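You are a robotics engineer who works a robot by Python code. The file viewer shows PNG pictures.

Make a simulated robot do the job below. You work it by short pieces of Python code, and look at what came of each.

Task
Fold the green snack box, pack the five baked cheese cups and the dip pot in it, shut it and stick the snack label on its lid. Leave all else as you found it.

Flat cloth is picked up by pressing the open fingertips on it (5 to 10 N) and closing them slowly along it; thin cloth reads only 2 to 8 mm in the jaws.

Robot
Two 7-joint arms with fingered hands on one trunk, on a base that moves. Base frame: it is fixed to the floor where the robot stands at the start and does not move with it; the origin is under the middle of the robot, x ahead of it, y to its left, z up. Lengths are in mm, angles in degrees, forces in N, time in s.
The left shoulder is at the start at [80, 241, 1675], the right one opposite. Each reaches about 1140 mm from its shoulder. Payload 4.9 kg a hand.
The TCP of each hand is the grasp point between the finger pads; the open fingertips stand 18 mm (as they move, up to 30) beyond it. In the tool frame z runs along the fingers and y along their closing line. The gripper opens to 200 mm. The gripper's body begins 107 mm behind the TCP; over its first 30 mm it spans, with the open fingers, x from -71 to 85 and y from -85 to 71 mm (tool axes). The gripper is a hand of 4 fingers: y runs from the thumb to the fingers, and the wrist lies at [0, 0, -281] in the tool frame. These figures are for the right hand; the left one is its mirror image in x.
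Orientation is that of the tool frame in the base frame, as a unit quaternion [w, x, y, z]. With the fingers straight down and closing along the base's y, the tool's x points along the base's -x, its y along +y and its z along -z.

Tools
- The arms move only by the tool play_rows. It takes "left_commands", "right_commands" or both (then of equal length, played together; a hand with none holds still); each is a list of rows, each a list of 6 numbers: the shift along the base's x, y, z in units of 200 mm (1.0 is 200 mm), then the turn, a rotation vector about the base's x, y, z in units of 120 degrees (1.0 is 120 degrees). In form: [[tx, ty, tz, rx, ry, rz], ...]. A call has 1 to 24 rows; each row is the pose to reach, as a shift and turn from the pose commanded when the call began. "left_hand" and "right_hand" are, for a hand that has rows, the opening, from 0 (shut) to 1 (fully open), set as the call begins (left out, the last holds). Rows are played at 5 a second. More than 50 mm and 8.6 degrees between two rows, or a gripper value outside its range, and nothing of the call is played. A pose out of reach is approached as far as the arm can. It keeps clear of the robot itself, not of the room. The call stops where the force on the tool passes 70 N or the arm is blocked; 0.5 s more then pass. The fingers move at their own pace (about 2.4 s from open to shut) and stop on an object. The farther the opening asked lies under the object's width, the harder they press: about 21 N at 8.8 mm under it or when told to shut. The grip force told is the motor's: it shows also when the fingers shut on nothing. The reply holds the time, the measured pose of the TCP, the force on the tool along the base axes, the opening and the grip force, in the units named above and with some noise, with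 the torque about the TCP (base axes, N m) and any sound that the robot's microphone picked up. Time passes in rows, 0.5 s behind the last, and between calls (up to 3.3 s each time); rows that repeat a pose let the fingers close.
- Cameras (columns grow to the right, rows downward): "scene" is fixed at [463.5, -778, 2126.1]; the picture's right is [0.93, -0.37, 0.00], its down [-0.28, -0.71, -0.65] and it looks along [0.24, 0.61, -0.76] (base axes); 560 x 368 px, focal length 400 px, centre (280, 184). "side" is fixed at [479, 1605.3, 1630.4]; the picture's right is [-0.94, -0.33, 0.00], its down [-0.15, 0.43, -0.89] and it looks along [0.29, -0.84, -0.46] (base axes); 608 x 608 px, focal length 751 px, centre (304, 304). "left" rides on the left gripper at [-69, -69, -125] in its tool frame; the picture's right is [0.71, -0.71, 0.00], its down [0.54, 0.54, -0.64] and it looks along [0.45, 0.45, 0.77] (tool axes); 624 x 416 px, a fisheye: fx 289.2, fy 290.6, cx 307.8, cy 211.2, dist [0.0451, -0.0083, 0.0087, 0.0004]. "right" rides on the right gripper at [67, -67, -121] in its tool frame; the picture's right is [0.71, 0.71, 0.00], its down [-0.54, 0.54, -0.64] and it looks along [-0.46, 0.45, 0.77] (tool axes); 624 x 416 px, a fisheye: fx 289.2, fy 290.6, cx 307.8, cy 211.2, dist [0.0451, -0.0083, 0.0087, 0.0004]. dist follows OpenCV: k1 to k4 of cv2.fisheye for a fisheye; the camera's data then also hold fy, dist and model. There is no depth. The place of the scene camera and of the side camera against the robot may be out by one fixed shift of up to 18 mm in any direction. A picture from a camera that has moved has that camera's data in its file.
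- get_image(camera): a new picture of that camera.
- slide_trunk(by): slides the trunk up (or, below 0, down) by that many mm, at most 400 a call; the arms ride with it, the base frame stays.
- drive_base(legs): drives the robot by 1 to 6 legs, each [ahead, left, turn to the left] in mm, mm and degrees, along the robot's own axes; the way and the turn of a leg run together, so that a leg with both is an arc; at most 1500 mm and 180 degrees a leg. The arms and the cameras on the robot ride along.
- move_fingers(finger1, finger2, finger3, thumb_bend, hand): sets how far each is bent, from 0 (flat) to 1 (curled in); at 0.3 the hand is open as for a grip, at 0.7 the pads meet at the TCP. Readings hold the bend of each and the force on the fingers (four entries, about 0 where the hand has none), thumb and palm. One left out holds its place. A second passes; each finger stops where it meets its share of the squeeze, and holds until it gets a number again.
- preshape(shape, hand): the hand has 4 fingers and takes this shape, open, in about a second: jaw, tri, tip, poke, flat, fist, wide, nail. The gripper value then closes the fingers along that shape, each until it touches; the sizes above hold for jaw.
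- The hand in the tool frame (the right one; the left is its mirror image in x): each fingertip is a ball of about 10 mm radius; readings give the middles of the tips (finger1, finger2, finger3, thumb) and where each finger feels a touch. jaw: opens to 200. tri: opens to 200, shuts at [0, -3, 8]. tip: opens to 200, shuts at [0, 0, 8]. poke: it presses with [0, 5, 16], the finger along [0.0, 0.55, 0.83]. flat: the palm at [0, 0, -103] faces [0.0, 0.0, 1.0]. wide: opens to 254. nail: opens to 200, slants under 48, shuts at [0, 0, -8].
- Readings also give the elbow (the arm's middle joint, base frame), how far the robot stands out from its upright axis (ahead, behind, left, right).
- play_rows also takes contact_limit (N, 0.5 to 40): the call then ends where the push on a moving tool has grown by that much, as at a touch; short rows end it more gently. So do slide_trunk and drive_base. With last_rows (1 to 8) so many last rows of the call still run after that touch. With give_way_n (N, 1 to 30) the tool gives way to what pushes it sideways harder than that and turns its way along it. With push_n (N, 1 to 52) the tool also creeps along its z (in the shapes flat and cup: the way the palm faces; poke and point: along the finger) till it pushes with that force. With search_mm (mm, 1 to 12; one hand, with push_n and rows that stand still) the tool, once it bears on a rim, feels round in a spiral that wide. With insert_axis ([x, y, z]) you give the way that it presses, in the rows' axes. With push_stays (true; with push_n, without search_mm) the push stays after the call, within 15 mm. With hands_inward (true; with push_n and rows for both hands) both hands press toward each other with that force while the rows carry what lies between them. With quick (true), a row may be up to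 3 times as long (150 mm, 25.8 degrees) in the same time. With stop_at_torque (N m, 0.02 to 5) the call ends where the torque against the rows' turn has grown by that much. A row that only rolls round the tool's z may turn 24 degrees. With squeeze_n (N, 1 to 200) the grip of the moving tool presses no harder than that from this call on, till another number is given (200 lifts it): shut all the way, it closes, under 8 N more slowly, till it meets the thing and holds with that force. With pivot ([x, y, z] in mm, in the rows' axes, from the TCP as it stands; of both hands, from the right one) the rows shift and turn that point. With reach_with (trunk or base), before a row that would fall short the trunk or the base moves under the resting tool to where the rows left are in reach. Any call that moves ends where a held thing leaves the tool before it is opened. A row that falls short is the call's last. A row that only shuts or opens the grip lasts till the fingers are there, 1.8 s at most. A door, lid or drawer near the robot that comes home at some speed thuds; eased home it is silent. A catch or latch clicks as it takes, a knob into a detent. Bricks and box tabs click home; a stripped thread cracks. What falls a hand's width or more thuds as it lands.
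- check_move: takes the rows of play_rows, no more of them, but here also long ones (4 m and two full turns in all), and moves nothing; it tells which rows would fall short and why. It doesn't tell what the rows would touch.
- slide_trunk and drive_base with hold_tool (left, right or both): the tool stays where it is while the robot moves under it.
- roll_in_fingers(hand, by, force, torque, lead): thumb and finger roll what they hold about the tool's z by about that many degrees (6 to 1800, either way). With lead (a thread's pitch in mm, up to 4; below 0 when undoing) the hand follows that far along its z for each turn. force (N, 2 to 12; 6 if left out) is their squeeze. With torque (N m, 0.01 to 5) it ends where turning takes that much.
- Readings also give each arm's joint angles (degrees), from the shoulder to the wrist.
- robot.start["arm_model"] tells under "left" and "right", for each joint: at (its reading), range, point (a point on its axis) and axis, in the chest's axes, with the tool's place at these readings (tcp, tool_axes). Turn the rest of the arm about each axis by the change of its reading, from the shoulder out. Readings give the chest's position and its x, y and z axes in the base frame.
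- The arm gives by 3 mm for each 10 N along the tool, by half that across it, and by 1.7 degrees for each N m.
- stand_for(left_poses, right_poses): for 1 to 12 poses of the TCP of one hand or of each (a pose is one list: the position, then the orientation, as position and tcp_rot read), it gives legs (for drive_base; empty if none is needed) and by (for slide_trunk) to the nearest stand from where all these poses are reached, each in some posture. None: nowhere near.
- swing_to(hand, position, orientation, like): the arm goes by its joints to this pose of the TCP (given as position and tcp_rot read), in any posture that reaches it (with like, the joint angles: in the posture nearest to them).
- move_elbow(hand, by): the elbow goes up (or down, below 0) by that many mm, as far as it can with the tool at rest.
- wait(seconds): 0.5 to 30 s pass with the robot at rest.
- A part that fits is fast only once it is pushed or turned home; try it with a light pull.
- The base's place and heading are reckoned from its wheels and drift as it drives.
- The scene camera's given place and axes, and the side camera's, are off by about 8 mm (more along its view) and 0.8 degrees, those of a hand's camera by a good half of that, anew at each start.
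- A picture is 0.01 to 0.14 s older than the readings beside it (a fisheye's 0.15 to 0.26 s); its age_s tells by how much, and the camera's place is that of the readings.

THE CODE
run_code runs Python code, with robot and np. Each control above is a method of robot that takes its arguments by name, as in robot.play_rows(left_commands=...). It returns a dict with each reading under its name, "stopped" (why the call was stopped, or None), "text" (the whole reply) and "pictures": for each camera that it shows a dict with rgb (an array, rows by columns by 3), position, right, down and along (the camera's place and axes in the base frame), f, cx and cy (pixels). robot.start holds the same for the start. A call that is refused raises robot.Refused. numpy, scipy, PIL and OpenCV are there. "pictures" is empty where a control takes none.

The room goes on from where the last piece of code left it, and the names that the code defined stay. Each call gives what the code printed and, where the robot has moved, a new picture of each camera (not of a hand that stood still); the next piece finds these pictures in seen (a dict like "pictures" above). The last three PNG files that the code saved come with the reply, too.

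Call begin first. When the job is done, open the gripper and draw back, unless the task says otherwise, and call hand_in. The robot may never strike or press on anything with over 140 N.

Request:
begin()

```text
The code runs in /workdir/runs/start0.
time: 0.0
left_position: [586.8, 37.8, 1107.3]
left_tcp_rot: [-0.001, -0.001, 1.0, 0.001]
left_wrist_force: [-0.9, 0.6, -0.2]
left_moment: [-0.02, 0.02, 0.0]
left_grip_width: 199.7
left_gripper_force: 0.1
left_shape: jaw
left_bend: [0.3, 0.3, 0.3, 0.3]
left_finger forces: [0.1, 0.0, 0.1, 0.0, 0.0, 0.0]
left_fingertips: [[-110.3, 0.4, 8.5], [0.2, 109.5, 7.9], [110.1, 0.6, 8.8], [-0.2, -109.6, 7.8]]
left_joint angles: [-22.9, 14.3, 1.3, 100.9, -0.4, -115.1, 111.6]
left_elbow: [220.6, 183.2, 1251.3]
right_position: [476.8, -409.2, 1062.1]
right_tcp_rot: [-0.001, 0.0, 1.0, 0.0]
right_wrist_force: [0.2, 0.1, -0.5]
right_moment: [-0.03, -0.03, 0.01]
right_grip_width: 200.2
right_gripper_force: 0.0
right_shape: jaw
right_bend: [0.3, 0.3, 0.3, 0.3]
right_finger forces: [0.0, 0.1, 0.0, 0.0, 0.0, 0.0]
right_fingertips: [[108.9, 0.0, 7.8], [0.2, 108.5, 8.3], [-109.0, 0.1, 8.2], [0.3, -110.3, 7.3]]
right_joint angles: [15.7, -1.5, 7.3, 113.7, 0.2, -112.1, -112.9]
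right_elbow: [104.9, -252.9, 1227.3]
trunk travel left (down, up): [-693.0, 147.0]
robot x, y, heading: [0.8, -2.0, 0.0]
stands out: [707.0, 300.0, 342.0, 531.0]
chest position: [5.4, -1.1, 1674.3]
chest axes: [[1.0, 0.0, -0.003], [0.0, 1.0, 0.001], [0.003, -0.001, 1.0]]
at 0 s; pictures: scene, right, left, side
```

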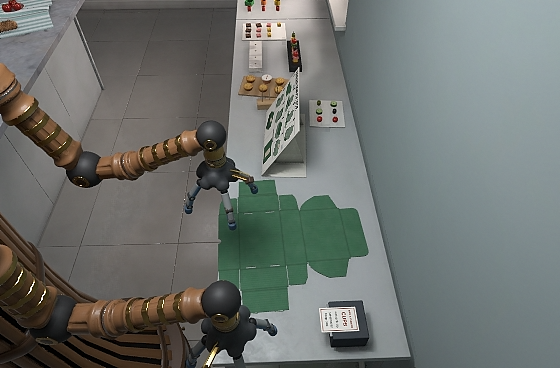

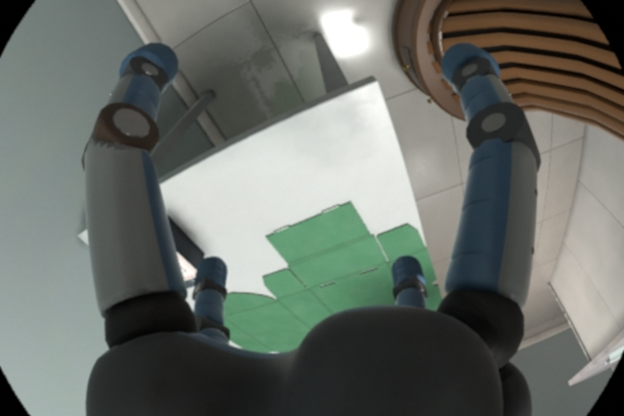

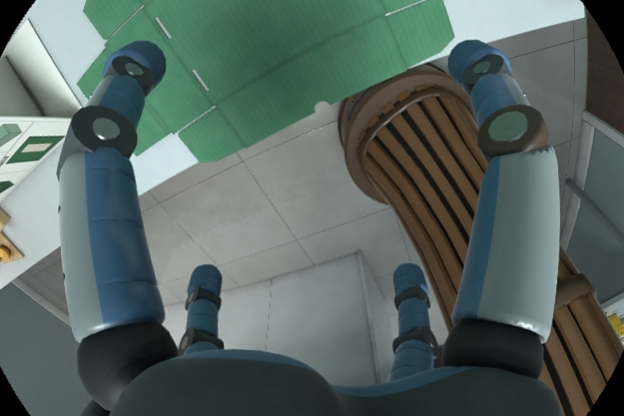

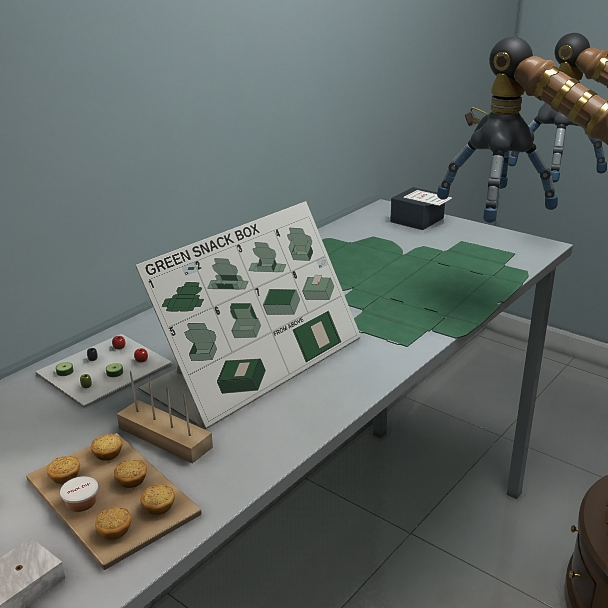

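```python
from PIL import Image
import numpy as np, cv2
print(robot.start.keys())
P=robot.start['pictures']
for k,v in P.items():
    print(k,{a:(b if a!='rgb' else b.shape) for a,b in v.items()})
def crop(pic,box,s,name):
    im=Image.fromarray(np.asarray(pic['rgb']).astype(np.uint8)).crop(box)
    im=im.resize((int(im.width*s),int(im.height*s)),Image.LANCZOS); im.save(name)
crop(P['side'],(125,190,375,435),4.5,'a.png')
crop(P['scene'],(200,150,400,368),5,'b.png')
print(robot.start['arm_model'])
```

```text
dict_keys(['stopped', 'text', 'time', 'left_position', 'left_tcp_rot', 'left_wrist_force', 'left_moment', 'left_grip_width', 'left_gripper_force', 'left_shape', 'left_bend', 'left_finger forces', 'left_fingertips', 'left_joint angles', 'left_elbow', 'right_position', 'right_tcp_rot', 'right_wrist_force', 'right_moment', 'right_grip_width', 'right_gripper_force', 'right_shape', 'right_bend', 'right_finger forces', 'right_fingertips', 'right_joint angles', 'right_elbow', 'trunk travel left (down, up)', 'robot x, y, heading', 'stands out', 'chest position', 'chest axes', 'pictures', 'arm_model'])
scene {'position': array([ 463.5, -778. , 2126.1]), 'right': array([ 0.9309, -0.3652,  0.    ]), 'down': array([-0.2775, -0.7074, -0.6501]), 'along': array([ 0.2374,  0.6052, -0.7599]), 'f': 399.5, 'cx': 280.0, 'cy': 184.0, 'age_s': 0.026, 'rgb': (368, 560, 3)}
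right {'position': array([ 409.6, -478. , 1183.1]), 'right': array([-0.7078,  0.7064,  0.0015]), 'down': array([0.5421, 0.5417, 0.6424]), 'along': array([ 0.453 ,  0.4556, -0.7664]), 'f': 289.2, 'cx': 307.8, 'cy': 211.2, 'fy': 290.6, 'dist': array([ 0.0451, -0.0083,  0.0087,  0.0004]), 'model': 'fisheye', 'age_s': 0.242, 'rgb': (416, 624, 3)}
left {'position': array([ 654.6,  -32.9, 1232.3]), 'right': array([-7.068e-01, -7.074e-01,  1.000e-04]), 'down': array([-0.541 ,  0.5407,  0.6442]), 'along': array([-0.4558,  0.4553, -0.7649]), 'f': 289.2, 'cx': 307.8, 'cy': 211.2, 'fy': 290.6, 'dist': array([ 0.0451, -0.0083,  0.0087,  0.0004]), 'model': 'fisheye', 'age_s': 0.174, 'rgb': (416, 624, 3)}
side {'position': array([ 479. , 1605.3, 1630.4]), 'right': array([-0.9444, -0.3287,  0.    ]), 'down': array([-0.1506,  0.4327, -0.8889]), 'along': array([ 0.2922, -0.8395, -0.4581]), 'f': 750.8, 'cx': 304.0, 'cy': 304.0, 'age_s': 0.025, 'rgb': (608, 608, 3)}
{'left': {'at': [-22.94, 14.28, 1.26, 100.92, -0.39, -115.09, 111.56], 'range': [[-107.0, 107.0], [-66.0, 124.0], [-147.0, 147.0], [2.0, 147.0], [-164.0, 164.0], [-115.0, 115.0], [-172.0, 172.0]], 'point': [[74.6, 242.8, 110.4], [74.9, 242.7, 0.1], [105.8, 229.6, -129.8], [215.1, 184.4, -422.6], [342.5, 133.8, -403.4], [578.3, 40.5, -283.1], [578.7, 40.4, -353.1]], 'axis': [[-0.003, 0.001, 1.0], [-0.3898, -0.9209, -0.0002], [-0.2301, 0.0971, 0.9683], [-0.3701, -0.929, 0.0053], [-0.8402, 0.3323, -0.4286], [-0.3674, -0.93, -0.0008], [-0.005, 0.0011, 1.0]], 'slides': [False, False, False, False, False, False, False], 'tcp': [579.7, 40.2, -563.8], 'tool_axes': [[-1.0, 0.0, -0.005], [0.0, 1.0, -0.0011], [0.005, -0.0011, -1.0]]}, 'right': {'at': [15.73, -1.49, 7.27, 113.71, 0.25, -112.13, -112.9], 'range': [[-107.0, 107.0], [-66.0, 124.0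], [-147.0, 147.0], [2.0, 147.0], [-164.0, 164.0], [-115.0, 115.0], [-172.0, 172.0]], 'point': [[74.6, -239.1, 110.9], [74.9, -239.2, 0.6], [72.0, -238.4, -133.5], [103.2, -252.7, -447.4], [230.1, -306.5, -435.3], [469.1, -407.6, -328.2], [469.5, -407.7, -398.2]], 'axis': [[0.003, -0.001, -1.0], [-0.2711, -0.9626, 0.0002], [-0.022, 0.006, -0.9997], [-0.3906, -0.9206, 0.003], [0.8514, -0.36, 0.3814], [-0.3891, -0.9212, -0.0009], [0.005, -0.0011, -1.0]], 'slides': [False, False, False, False, False, False, False], 'tcp': [470.5, -407.9, -609.0], 'tool_axes': [[-1.0, 0.0, -0.005], [0.0, 1.0, -0.0011], [0.005, -0.0011, -1.0]]}}
at 0 s; pictures: a.png, b.png
```

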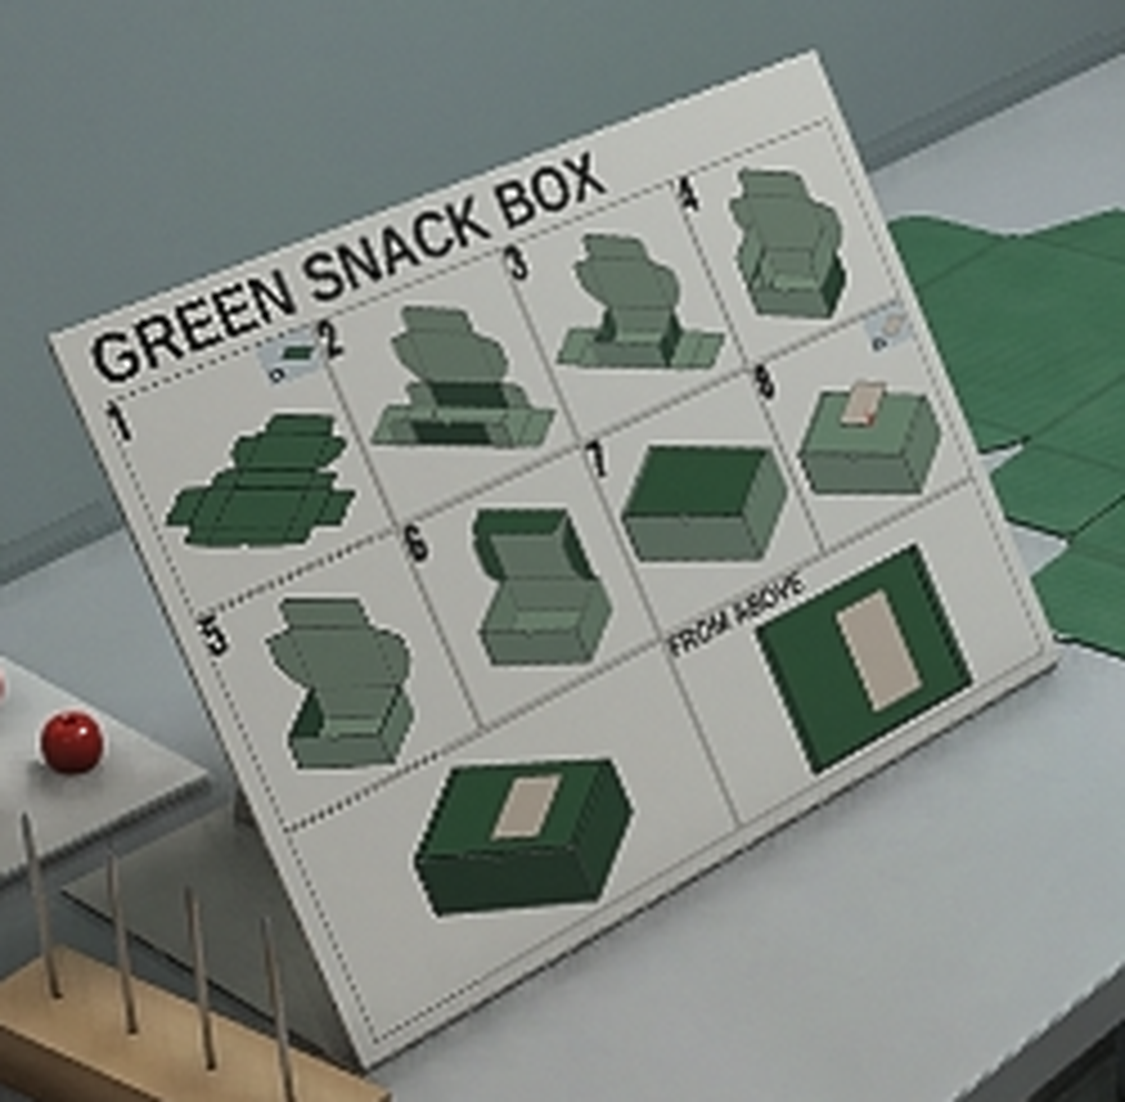

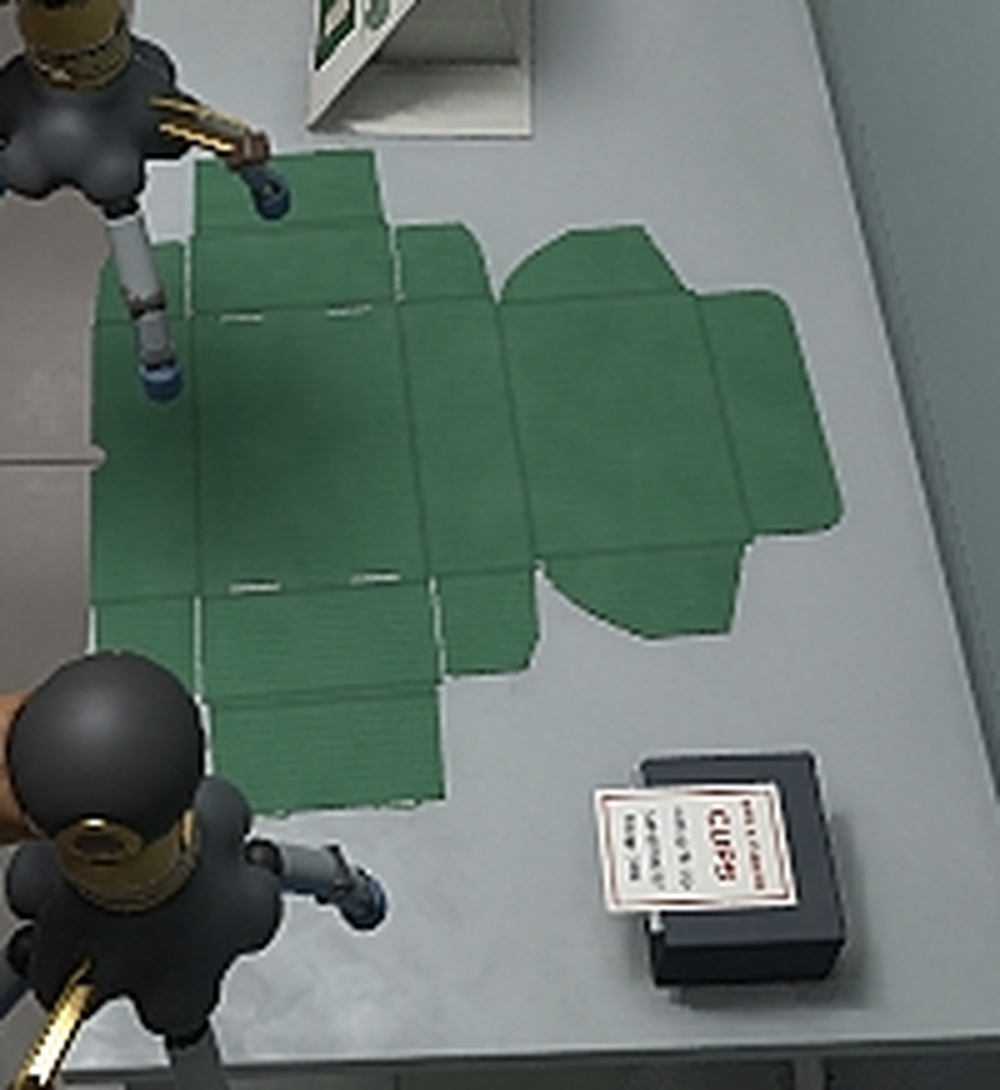

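```python
from scipy.spatial.transform import Rotation as Rot
np.set_printoptions(precision=1,suppress=True,linewidth=160)
def ray(pic,u,v):
    if pic.get('model')=='fisheye':
        K=np.array([[pic['f'],0,pic['cx']],[0,pic['fy'],pic['cy']],[0,0,1]])
        xd=(u-pic['cx'])/pic['f']; yd=(v-pic['cy'])/pic['fy']; td=np.hypot(xd,yd); k=pic['dist']; t=td
        for _ in range(20):
            t=td/(1+k[0]*t**2+k[1]*t**4+k[2]*t**6+k[3]*t**8)
        s=np.sin(t)/max(td,1e-9); d=np.array([xd*s,yd*s,np.cos(t)])
    else:
        d=np.array([(u-pic['cx'])/pic['f'],(v-pic['cy'])/pic['f'],1.0])
    w=d[0]*np.array(pic['right'])+d[1]*np.array(pic['down'])+d[2]*np.array(pic['along'])
    return np.array(pic['position'],float),w/np.linalg.norm(w)
def proj(pic,X):
    X=np.asarray(X,float); d=X-np.array(pic['position'])
    x=d@np.array(pic['right']); y=d@np.array(pic['down']); z=d@np.array(pic['along'])
    if pic.get('model')=='fisheye':
        r=np.hypot(x,y); t=np.arctan2(r,z); k=pic['dist']; td=t*(1+k[0]*t**2+k[1]*t**4+k[2]*t**6+k[3]*t**8)
        s=td/np.maximum(r,1e-9)
        return np.stack([pic['cx']+pic['f']*x*s,pic['cy']+pic['fy']*y*s],-1)
    return np.stack([pic['cx']+pic['f']*x/z,pic['cy']+pic['f']*y/z],-1)
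def onz(pic,u,v,z):
    o,d=ray(pic,u,v); return o+d*(z-o[2])/d[2]
def tri(obs):
    A=np.zeros((3,3));b=np.zeros(3);R=[]
    for pic,u,v in obs:
        o,d=ray(pic,u,v); M=np.eye(3)-np.outer(d,d); A+=M;b+=M@o;R.append((o,M))
    X=np.linalg.solve(A,b); return X,[float(np.linalg.norm(M@(X-o))) for o,M in R]
crop(P['side'],(300,170,608,370),4,'a.png')
crop(P['side'],(0,320,240,608),4,'b.png')
print(tri([(P['scene'],200+818/5,150+755/5),(P['side'],391,198)]))
print(tri([(P['scene'],411,357),(P['side'],380,200)]))
print(tri([(P['scene'],200+196/5,150+160/5),(P['side'],409,346)]))
```

```text
(array([ 907.3, -372.6,  929. ]), [1.6613316078711693, 1.6613316078710236])
(array([ 982. , -558.7,  852.6]), [1.6989076427462135, 1.6989076427463563])
(array([706.1, 302.2, 861.6]), [2.421045292182988, 2.4210452921832664])
at 0 s; pictures: a.png, b.png
```

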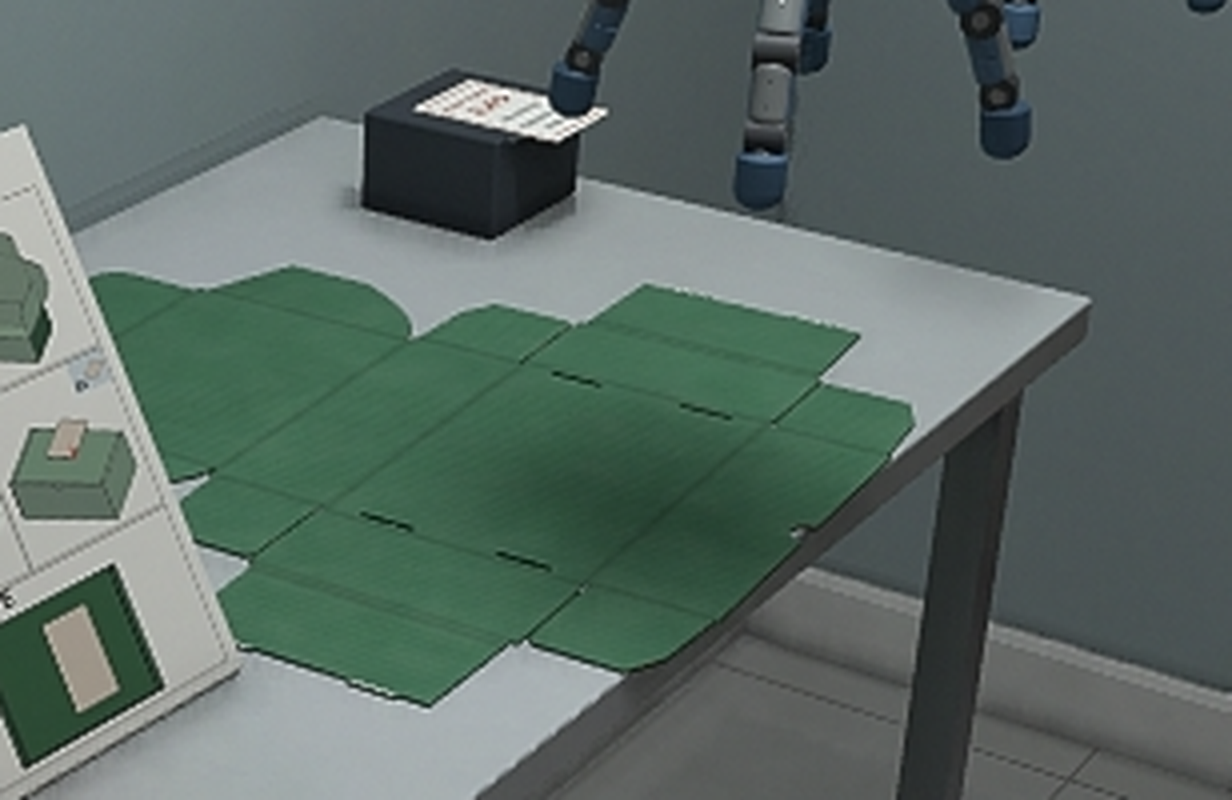

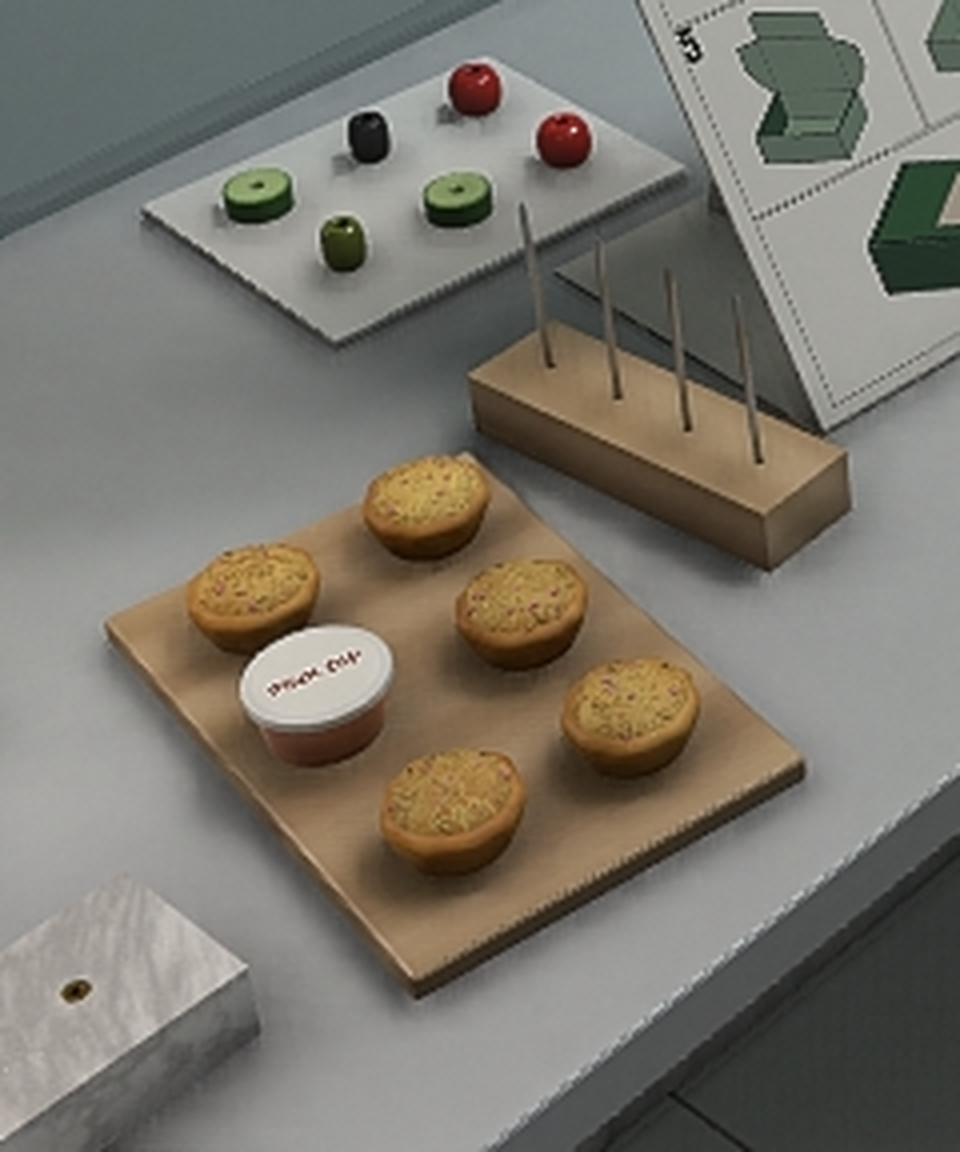

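```python
from PIL import ImageDraw
def rectify(pic,O,ex,ey,xr,yr,s=2.0,grid=50,name=None):
    # picture: right = ex, up = ey
    xs=np.arange(xr[0],xr[1],1/s); ys=np.arange(yr[1],yr[0],-1/s)
    X=np.array(O)[None,None]+xs[None,:,None]*np.array(ex)+ys[:,None,None]*np.array(ey)
    uv=proj(pic,X).astype(np.float32)
    im=cv2.remap(np.asarray(pic['rgb']).astype(np.uint8),uv[...,0],uv[...,1],cv2.INTER_CUBIC)
    im=Image.fromarray(im); d=ImageDraw.Draw(im,'RGBA')
    if grid:
        for x in np.arange(np.ceil(xr[0]/grid)*grid,xr[1],grid):
            d.line([((x-xr[0])*s,0),((x-xr[0])*s,im.height)],fill=(255,255,0,70)); d.text(((x-xr[0])*s+2,2),str(int(x)),fill=(255,0,0,255))
        for y in np.arange(np.ceil(yr[0]/grid)*grid,yr[1],grid):
            d.line([(0,(yr[1]-y)*s),(im.width,(yr[1]-y)*s)],fill=(255,255,0,70)); d.text((2,(yr[1]-y)*s+2),str(int(y)),fill=(255,0,0,255))
    if name: im.save(name)
    return im
rectify(P['scene'],[0,0,856],[1,0,0],[0,1,0],(350,1350),(-600,1100),s=0.8,grid=100,name='a.png')
rectify(P['side'],[0,0,856],[1,0,0],[0,1,0],(350,1350),(-600,1100),s=0.8,grid=100,name='b.png')
```

```text
at 0 s; pictures: a.png, b.png
```

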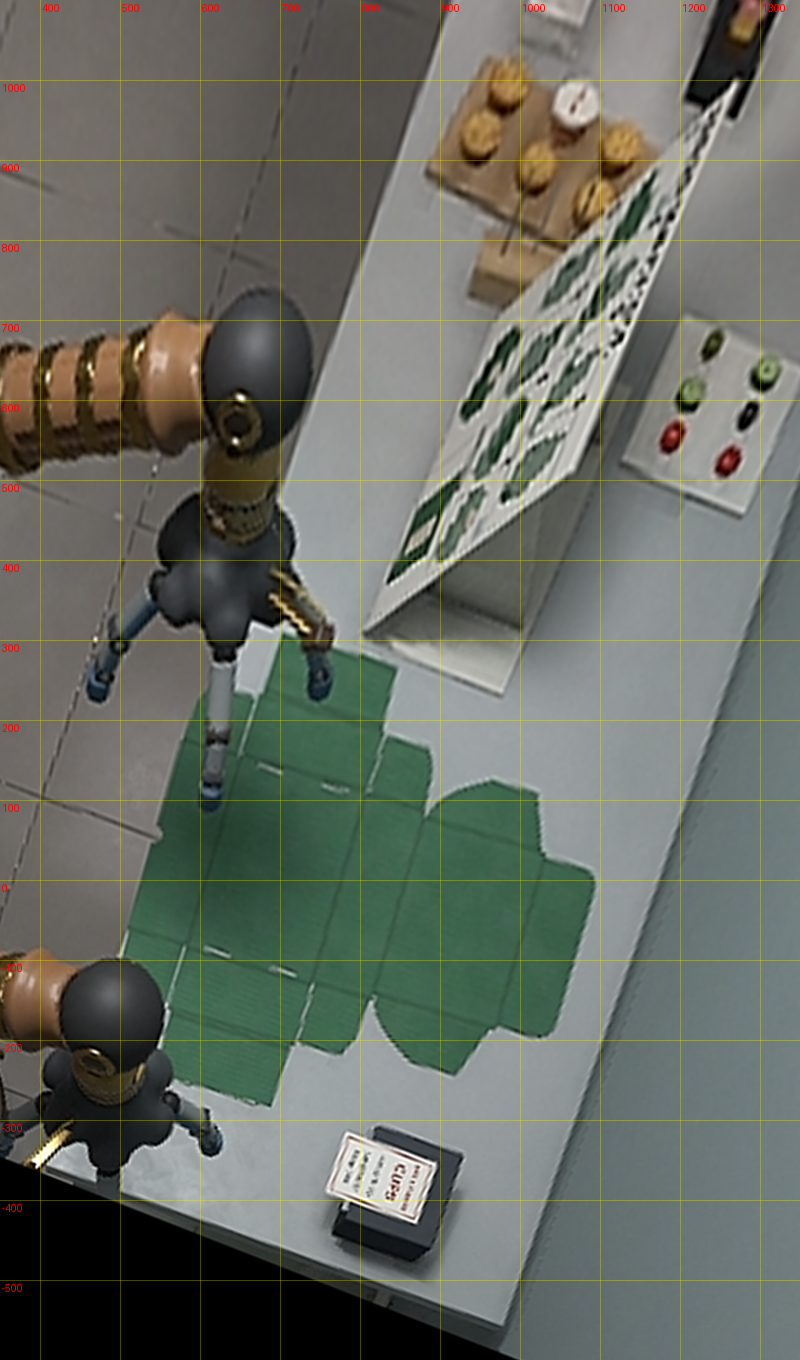

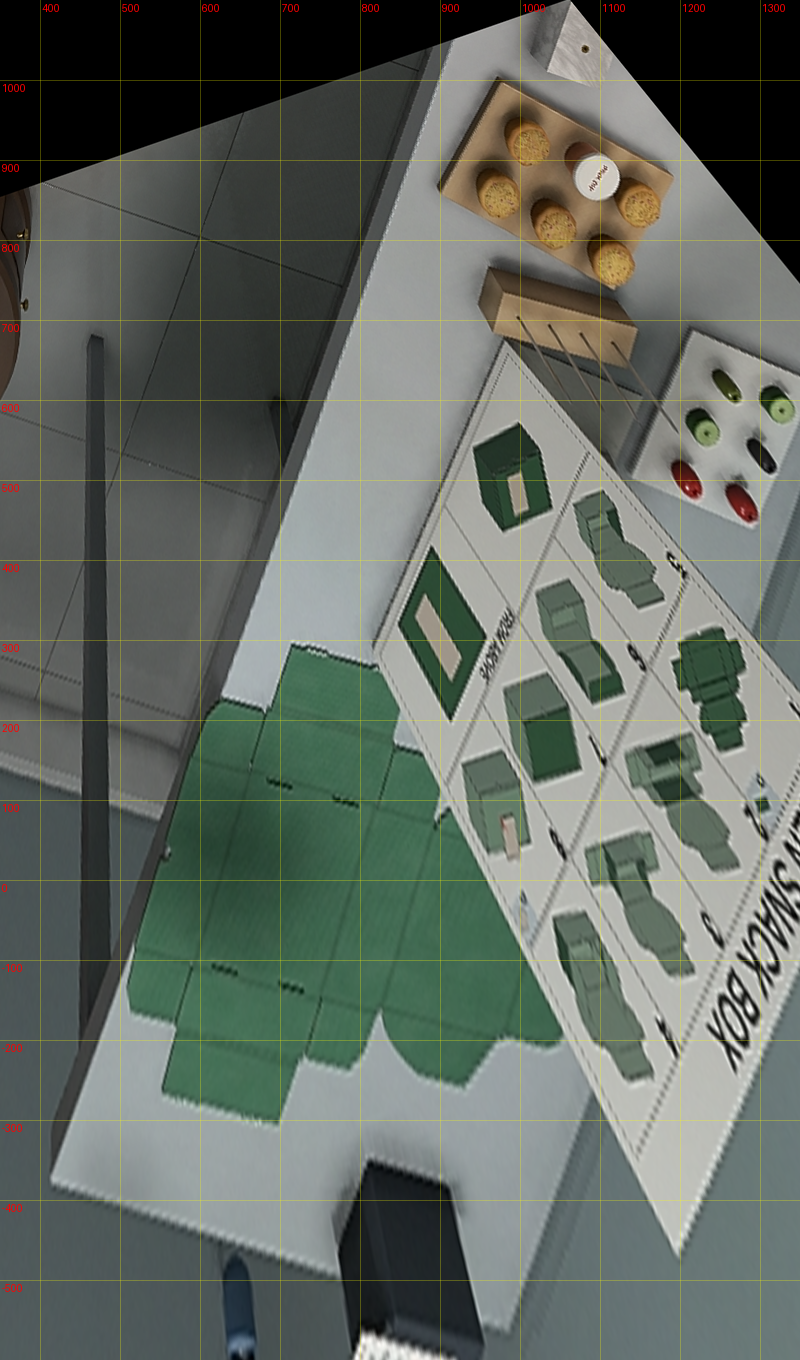

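```python
import time
def q2R(q): return Rot.from_quat([q[1],q[2],q[3],q[0]])
def R2q(R): q=R.as_quat(); return [float(q[3]),float(q[0]),float(q[1]),float(q[2])]
class S: pass
st=S(); st.r=robot.start; st.cmd={}
def meas(h,r=None):
    r=r or st.r
    return np.array(r[h+'_position'],float),q2R(r[h+'_tcp_rot'])
def sync(h=None):
    for k in ([h] if h else ['left','right']): st.cmd[k]=meas(k)
sync()
def show(r=None,hs=('left','right')):
    r=r or st.r
    print('t',r['time'],'stopped',r['stopped'])
    for h in hs:
        print(' ',h,'p',np.array(r[h+'_position']),'F',np.array(r[h+'_wrist_force']),'w',r[h+'_grip_width'],'gf',r[h+'_gripper_force'],'ff',r[h+'_finger forces'],'bend',r[h+'_bend'])
    for l in r['text'].split('\n'):
        if any(w in l.lower() for w in ['sound','click','thud','heard','short','touch']): print('  >>',l)
def mkrows(h,wps,n):
    p0,R0=st.cmd[h]; rows=[]
    for p,R in wps:
        rows.append([float(x) for x in list((np.array(p)-p0)/200)+list(np.degrees((R*R0.inv()).as_rotvec())/120)])
    return rows
def interp(a,b,n):
    rv=(b[1]*a[1].inv()).as_rotvec()
    return [(a[0]+(np.array(b[0])-a[0])*(i/n),Rot.from_rotvec(rv*i/n)*a[1]) for i in range(1,n+1)]
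def nsteps(a,b,step,astep):
    return max(1,int(np.ceil(max(np.linalg.norm(np.array(b[0])-a[0])/step,np.degrees((b[1]*a[1].inv()).magnitude())/astep))))
def play(L=None,R=None,**kw):
    # L,R: lists of absolute (pos,Rot)
    n=len(L or R); out=None
    for i in range(0,n,24):
        a={}
        if L: a['left_commands']=mkrows('left',L[i:i+24],0)
        if R: a['right_commands']=mkrows('right',R[i:i+24],0)
        r=robot.play_rows(**a,**kw); st.r=r
        for h,W in (('left',L),('right',R)):
            if W:
                st.cmd[h]=(np.array(W[i:i+24][-1][0],float),W[i:i+24][-1][1])
                pm,Rm=meas(h)
                if r['stopped'] or 'push_n' in kw or 'give_way_n' in kw or np.linalg.norm(pm-st.cmd[h][0])>12: 
                    if not r['stopped'] and 'push_n' not in kw and 'give_way_n' not in kw: print('OFF',h,pm-st.cmd[h][0])
                    sync(h)
        for l in r['text'].split('\n'):
            if any(w in l.lower() for w in ['sound','click','thud','heard']): print('  >>',l)
        if r['stopped']: print('STOP',r['stopped']); break
    return st.r
def goto(L=None,R=None,step=35,astep=7,hold=0,**kw):
    T={}
    for h,t in (('left',L),('right',R)):
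        if t is not None:
            T[h]=(np.array(t[0],float) if t[0] is not None else st.cmd[h][0], t[1] if t[1] is not None else st.cmd[h][1])
    n=max(nsteps(st.cmd[h],T[h],step,astep) for h in T)
    W={h:interp(st.cmd[h],T[h],n)+[T[h]]*hold for h in T}
    return play(W.get('left'),W.get('right'),**kw)
def check(h,p,R):
    a={h+'_commands':mkrows(h,[(np.array(p,float),R)],0)}
    return robot.check_move(**a)['text']
def frame(z,y):
    z=np.array(z,float);z/=np.linalg.norm(z); y=np.array(y,float); y-=z*(y@z); y/=np.linalg.norm(y)
    return Rot.from_matrix(np.stack([np.cross(y,z),y,z],1))
def img(c): 
    return robot.get_image(camera=c)['pictures'][c]
BR=tri([(P['scene'],200+308/5,150+130/5),(P['side'],360,338)]);print(BR)
print(tri([(P['scene'],288,107),(P['side'],306,201)]))
print(tri([(P['scene'],299,68),(P['side'],136,264)]))
print(onz(P['side'],207,428,856))
```

```text
(array([806.9, 301.8, 860. ]), [4.067693939012508, 4.067693939012412])
(array([ 925.2,  334. , 1159.7]), [8.758701367396696, 8.758701367396371])
(array([1108.8,  627.3, 1118.2]), [5.19553652358254, 5.195536523582432])
[977.4 676.4 856. ]
at 0 s; pictures: none, as the robot has not moved
```

```python
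def avg(c,n=6):
    ps=[img(c) for _ in range(n)]; p=dict(ps[-1]); p['rgb']=np.mean([q['rgb'].astype(float) for q in ps],0).round().astype(np.uint8); return p
sd=avg('side',8)
src=np.float32([[135.7,264],[306.3,200.8],[360,337.5],[206.5,427.5]])
H=cv2.getPerspectiveTransform(src,np.float32([[0,0],[1400,0],[1400,1000],[0,1000]]))
Image.fromarray(cv2.warpPerspective(sd['rgb'],H,(1400,1000),flags=cv2.INTER_LANCZOS4)).save('a.png')
print(robot.get_image(camera='scene')['text'][:300])
```

```text
taken
at 0 s; pictures: a.png
```

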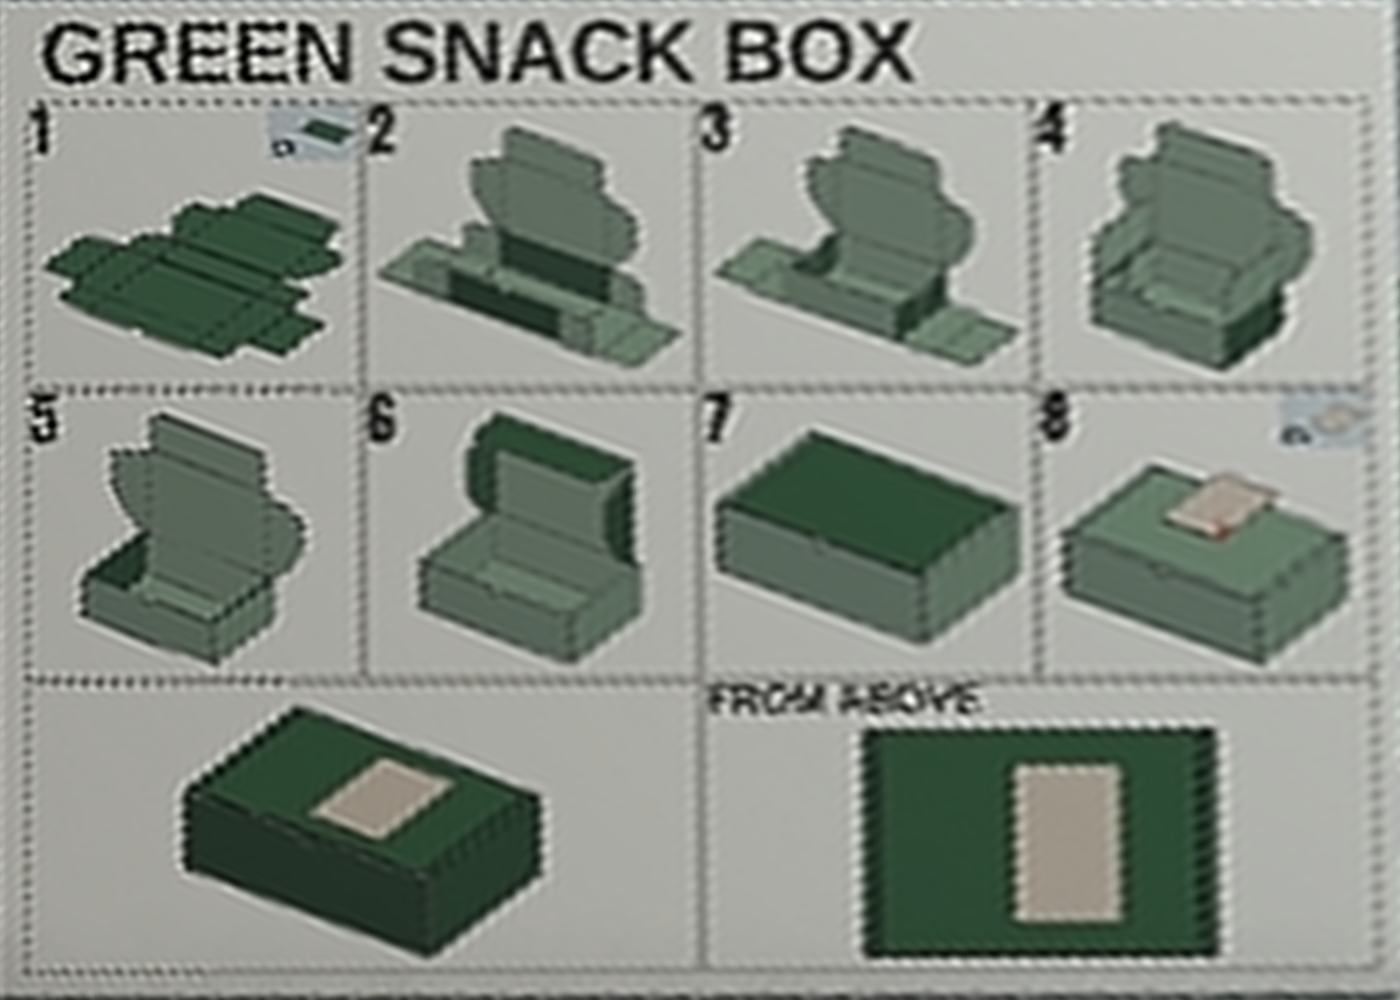

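```python
for b in [0.0,0.15,0.3,0.4,0.5,0.6,0.65]:
    r=robot.move_fingers(finger1=b,finger2=b,finger3=b,thumb_bend=b,hand='left'); st.r=r
    r=robot.wait(seconds=0.5)
    print(b,r['left_bend'],r['left_fingertips'])
ims=[]
for sh in ['tri','tip','poke','flat','fist','nail','wide','jaw']:
    r=robot.preshape(shape=sh,hand='left'); r=robot.wait(seconds=1.0); st.r=r
    print(sh,r['left_bend'],r['left_fingertips'],r['left_grip_width'])
    p=img('side'); ims.append(Image.fromarray(p['rgb']).crop((420,60,590,240)).resize((340,360),Image.LANCZOS))
W=Image.new('RGB',(1360,720))
for i,m in enumerate(ims): W.paste(m,((i%4)*340,(i//4)*360))
W.save('a.png')
print(r['text'])
```

```text
0.0 [0.03, 0.03, 0.03, 0.0] [[-139.9, 0.5, -10.2], [-0.4, 139.9, -10.1], [140.1, 0.0, -9.7], [0.0, -142.5, -13.2]]
0.15 [0.15, 0.15, 0.15, 0.0] [[-132.8, -0.7, -5.5], [0.4, 133.1, -5.0], [133.3, 0.2, -5.7], [0.1, -133.9, -6.1]]
0.3 [0.3, 0.3, 0.3, 0.3] [[-110.1, -0.6, 8.2], [-0.3, 109.9, 8.3], [110.9, -0.3, 7.9], [-0.2, -109.7, 8.9]]
0.4 [0.37, 0.37, 0.38, 0.35] [[-90.9, -0.2, 9.8], [-0.4, 91.5, 9.3], [91.3, 0.2, 8.6], [-0.2, -97.1, 8.5]]
0.5 [0.5, 0.5, 0.5, 0.5] [[-59.9, 0.1, 8.0], [-0.3, 60.3, 7.4], [59.5, 0.3, 8.1], [-0.1, -59.0, 8.7]]
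0.6 [0.6, 0.6, 0.6, 0.6] [[-35.0, 0.5, 7.4], [-0.2, 34.7, 7.1], [34.5, -0.1, 8.0], [0.6, -34.9, 8.2]]
0.65 [0.65, 0.65, 0.65, 0.65] [[-21.3, -0.6, 7.5], [-0.4, 21.2, 7.5], [23.5, -0.3, 8.0], [0.2, -23.2, 8.3]]
tri [0.3, 0.3, 0.3, 0.3] [[-109.7, -0.5, 7.3], [0.0, 109.7, 8.3], [108.4, 0.1, 8.0], [-0.6, -108.0, 8.5]] 199.6
tip [0.0, 0.3, 0.0, 0.3] [[-145.7, 0.9, -13.2], [0.0, 109.7, 8.3], [146.8, -0.6, -14.1], [-0.6, -108.0, 8.5]] 199.7
poke [0.75, 0.75, 0.75, 0.79] [[-33.8, 0.2, -38.9], [0.1, 34.1, -38.6], [34.4, -0.1, -38.7], [0.5, 0.4, 7.7]] 0.0
flat [0.57, 0.55, 0.57, 0.77] [[-32.0, 4.9, 19.4], [1.4, 37.0, 20.4], [32.2, 3.0, 18.9], [-0.4, 27.4, -8.9]] 0.0
fist [0.76, 0.78, 0.76, 1.0] [[-6.3, -8.1, -10.6], [2.5, 0.6, -11.0], [6.2, -12.1, -11.4], [-0.2, 0.7, -27.0]] 0.0
nail [0.0, 0.3, 0.0, 0.3] [[-145.3, -0.5, -12.6], [0.7, 110.1, 7.6], [139.8, 0.6, -7.6], [0.5, -111.0, 8.5]] 199.1
wide [0.11, 0.1, 0.1, 0.0] [[-138.2, 0.0, -8.3], [-0.8, 139.0, -9.1], [138.3, 0.8, -9.0], [0.1, -137.4, -11.6]] 252.6
jaw [0.3, 0.3, 0.3, 0.3] [[-110.2, 0.3, 7.7], [-0.1, 109.7, 8.0], [110.2, 0.6, 7.7], [0.0, -110.9, 8.6]] 199.8
time: 27.9
left_position: [585.5, 37.7, 1108.8]
left_tcp_rot: [-0.001, -0.001, 1.0, 0.001]
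left_wrist_force: [0.5, -0.2, -0.4]
left_mean force: [-0.05, -0.21, 0.09]
left_moment: [0.01, 0.0, -0.01]
left_grip_width: 199.8
left_gripper_force: 0.2
left_shape: jaw
left_bend: [0.3, 0.3, 0.3, 0.3]
left_finger forces: [0.0, 0.1, 0.1, 0.1, 0.0, 0.0]
left_fingertips: [[-110.2, 0.3, 7.7], [-0.1, 109.7, 8.0], [110.2, 0.6, 7.7], [0.0, -110.9, 8.6]]
left_joint angles: [-22.9, 14.2, 1.3, 101.2, -0.4, -115.3, 111.5]
left_elbow: [217.7, 182.8, 1252.0]
right_position: [476.6, -409.3, 1061.9]
right_tcp_rot: [-0.001, 0.0, 1.0, 0.0]
right_wrist_force: [-0.8, -0.3, -0.4]
right_mean force: [0.02, 0.05, -0.12]
right_moment: [-0.02, 0.03, 0.0]
right_grip_width: 200.2
right_gripper_force: 0.2
right_shape: jaw
right_bend: [0.3, 0.3, 0.3, 0.3]
right_finger forces: [0.0, 0.0, 0.1, 0.0, 0.1, 0.0]
right_fingertips: [[108.9, 0.0, 7.8], [0.2, 108.5, 8.3], [-109.0, 0.1, 8.2], [0.3, -110.3, 7.3]]
right_joint angles: [15.7, -1.5, 7.3, 113.7, 0.3, -112.2, -112.9]
right_elbow: [104.9, -252.9, 1227.3]
trunk travel left (down, up): [-693.0, 147.0]
robot x, y, heading: [0.8, -2.0, 0.0]
stands out: [706.0, 300.0, 342.0, 531.0]
chest position: [5.4, -1.1, 1674.3]
chest axes: [[1.0, 0.0, -0.003], [0.0, 1.0, 0.001], [0.003, -0.001, 1.0]]
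at 28 s; pictures: scene, side, a.png
```

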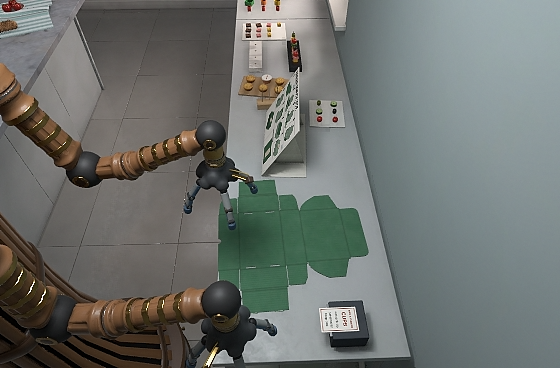

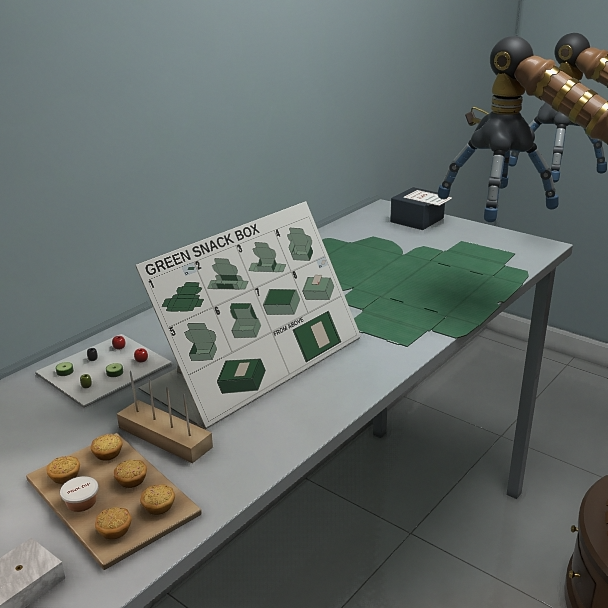

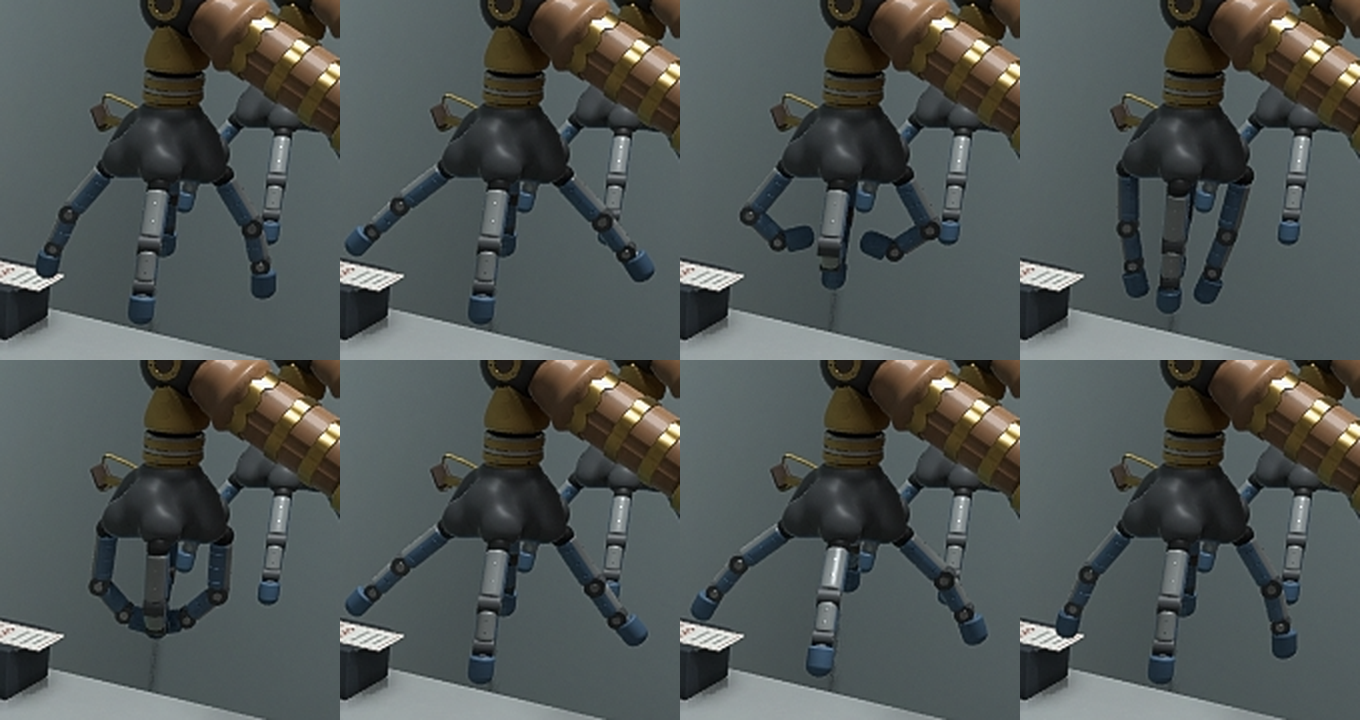

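```python
r=robot.drive_base(legs=[[0,0,-18.5],[70,238,0]]); st.r=r; sync(); show()
print(r['robot x, y, heading'],r['chest position'],r['stands out'])
```

```text
t 30.9 stopped None
  left p [ 707.7   54.4 1109.7] F [ 0.4 -1.1 -1.4] w 199.8 gf 0.0 ff [0.0, 0.0, 0.0, 0.1, 0.0, 0.1] bend [0.3, 0.3, 0.3, 0.3]
  right p [ 465.  -336.9 1061.5] F [-0.9 -0.3 -0.2] w 200.2 gf 0.1 ff [0.0, 0.1, 0.0, 0.0, 0.0, 0.0] bend [0.3, 0.3, 0.3, 0.3]
[140.1, 202.5, -18.5] [143.7, 197.4, 1675.7] [706.0, 300.0, 338.0, 534.0]
at 31 s; pictures: scene, right, left, side
```

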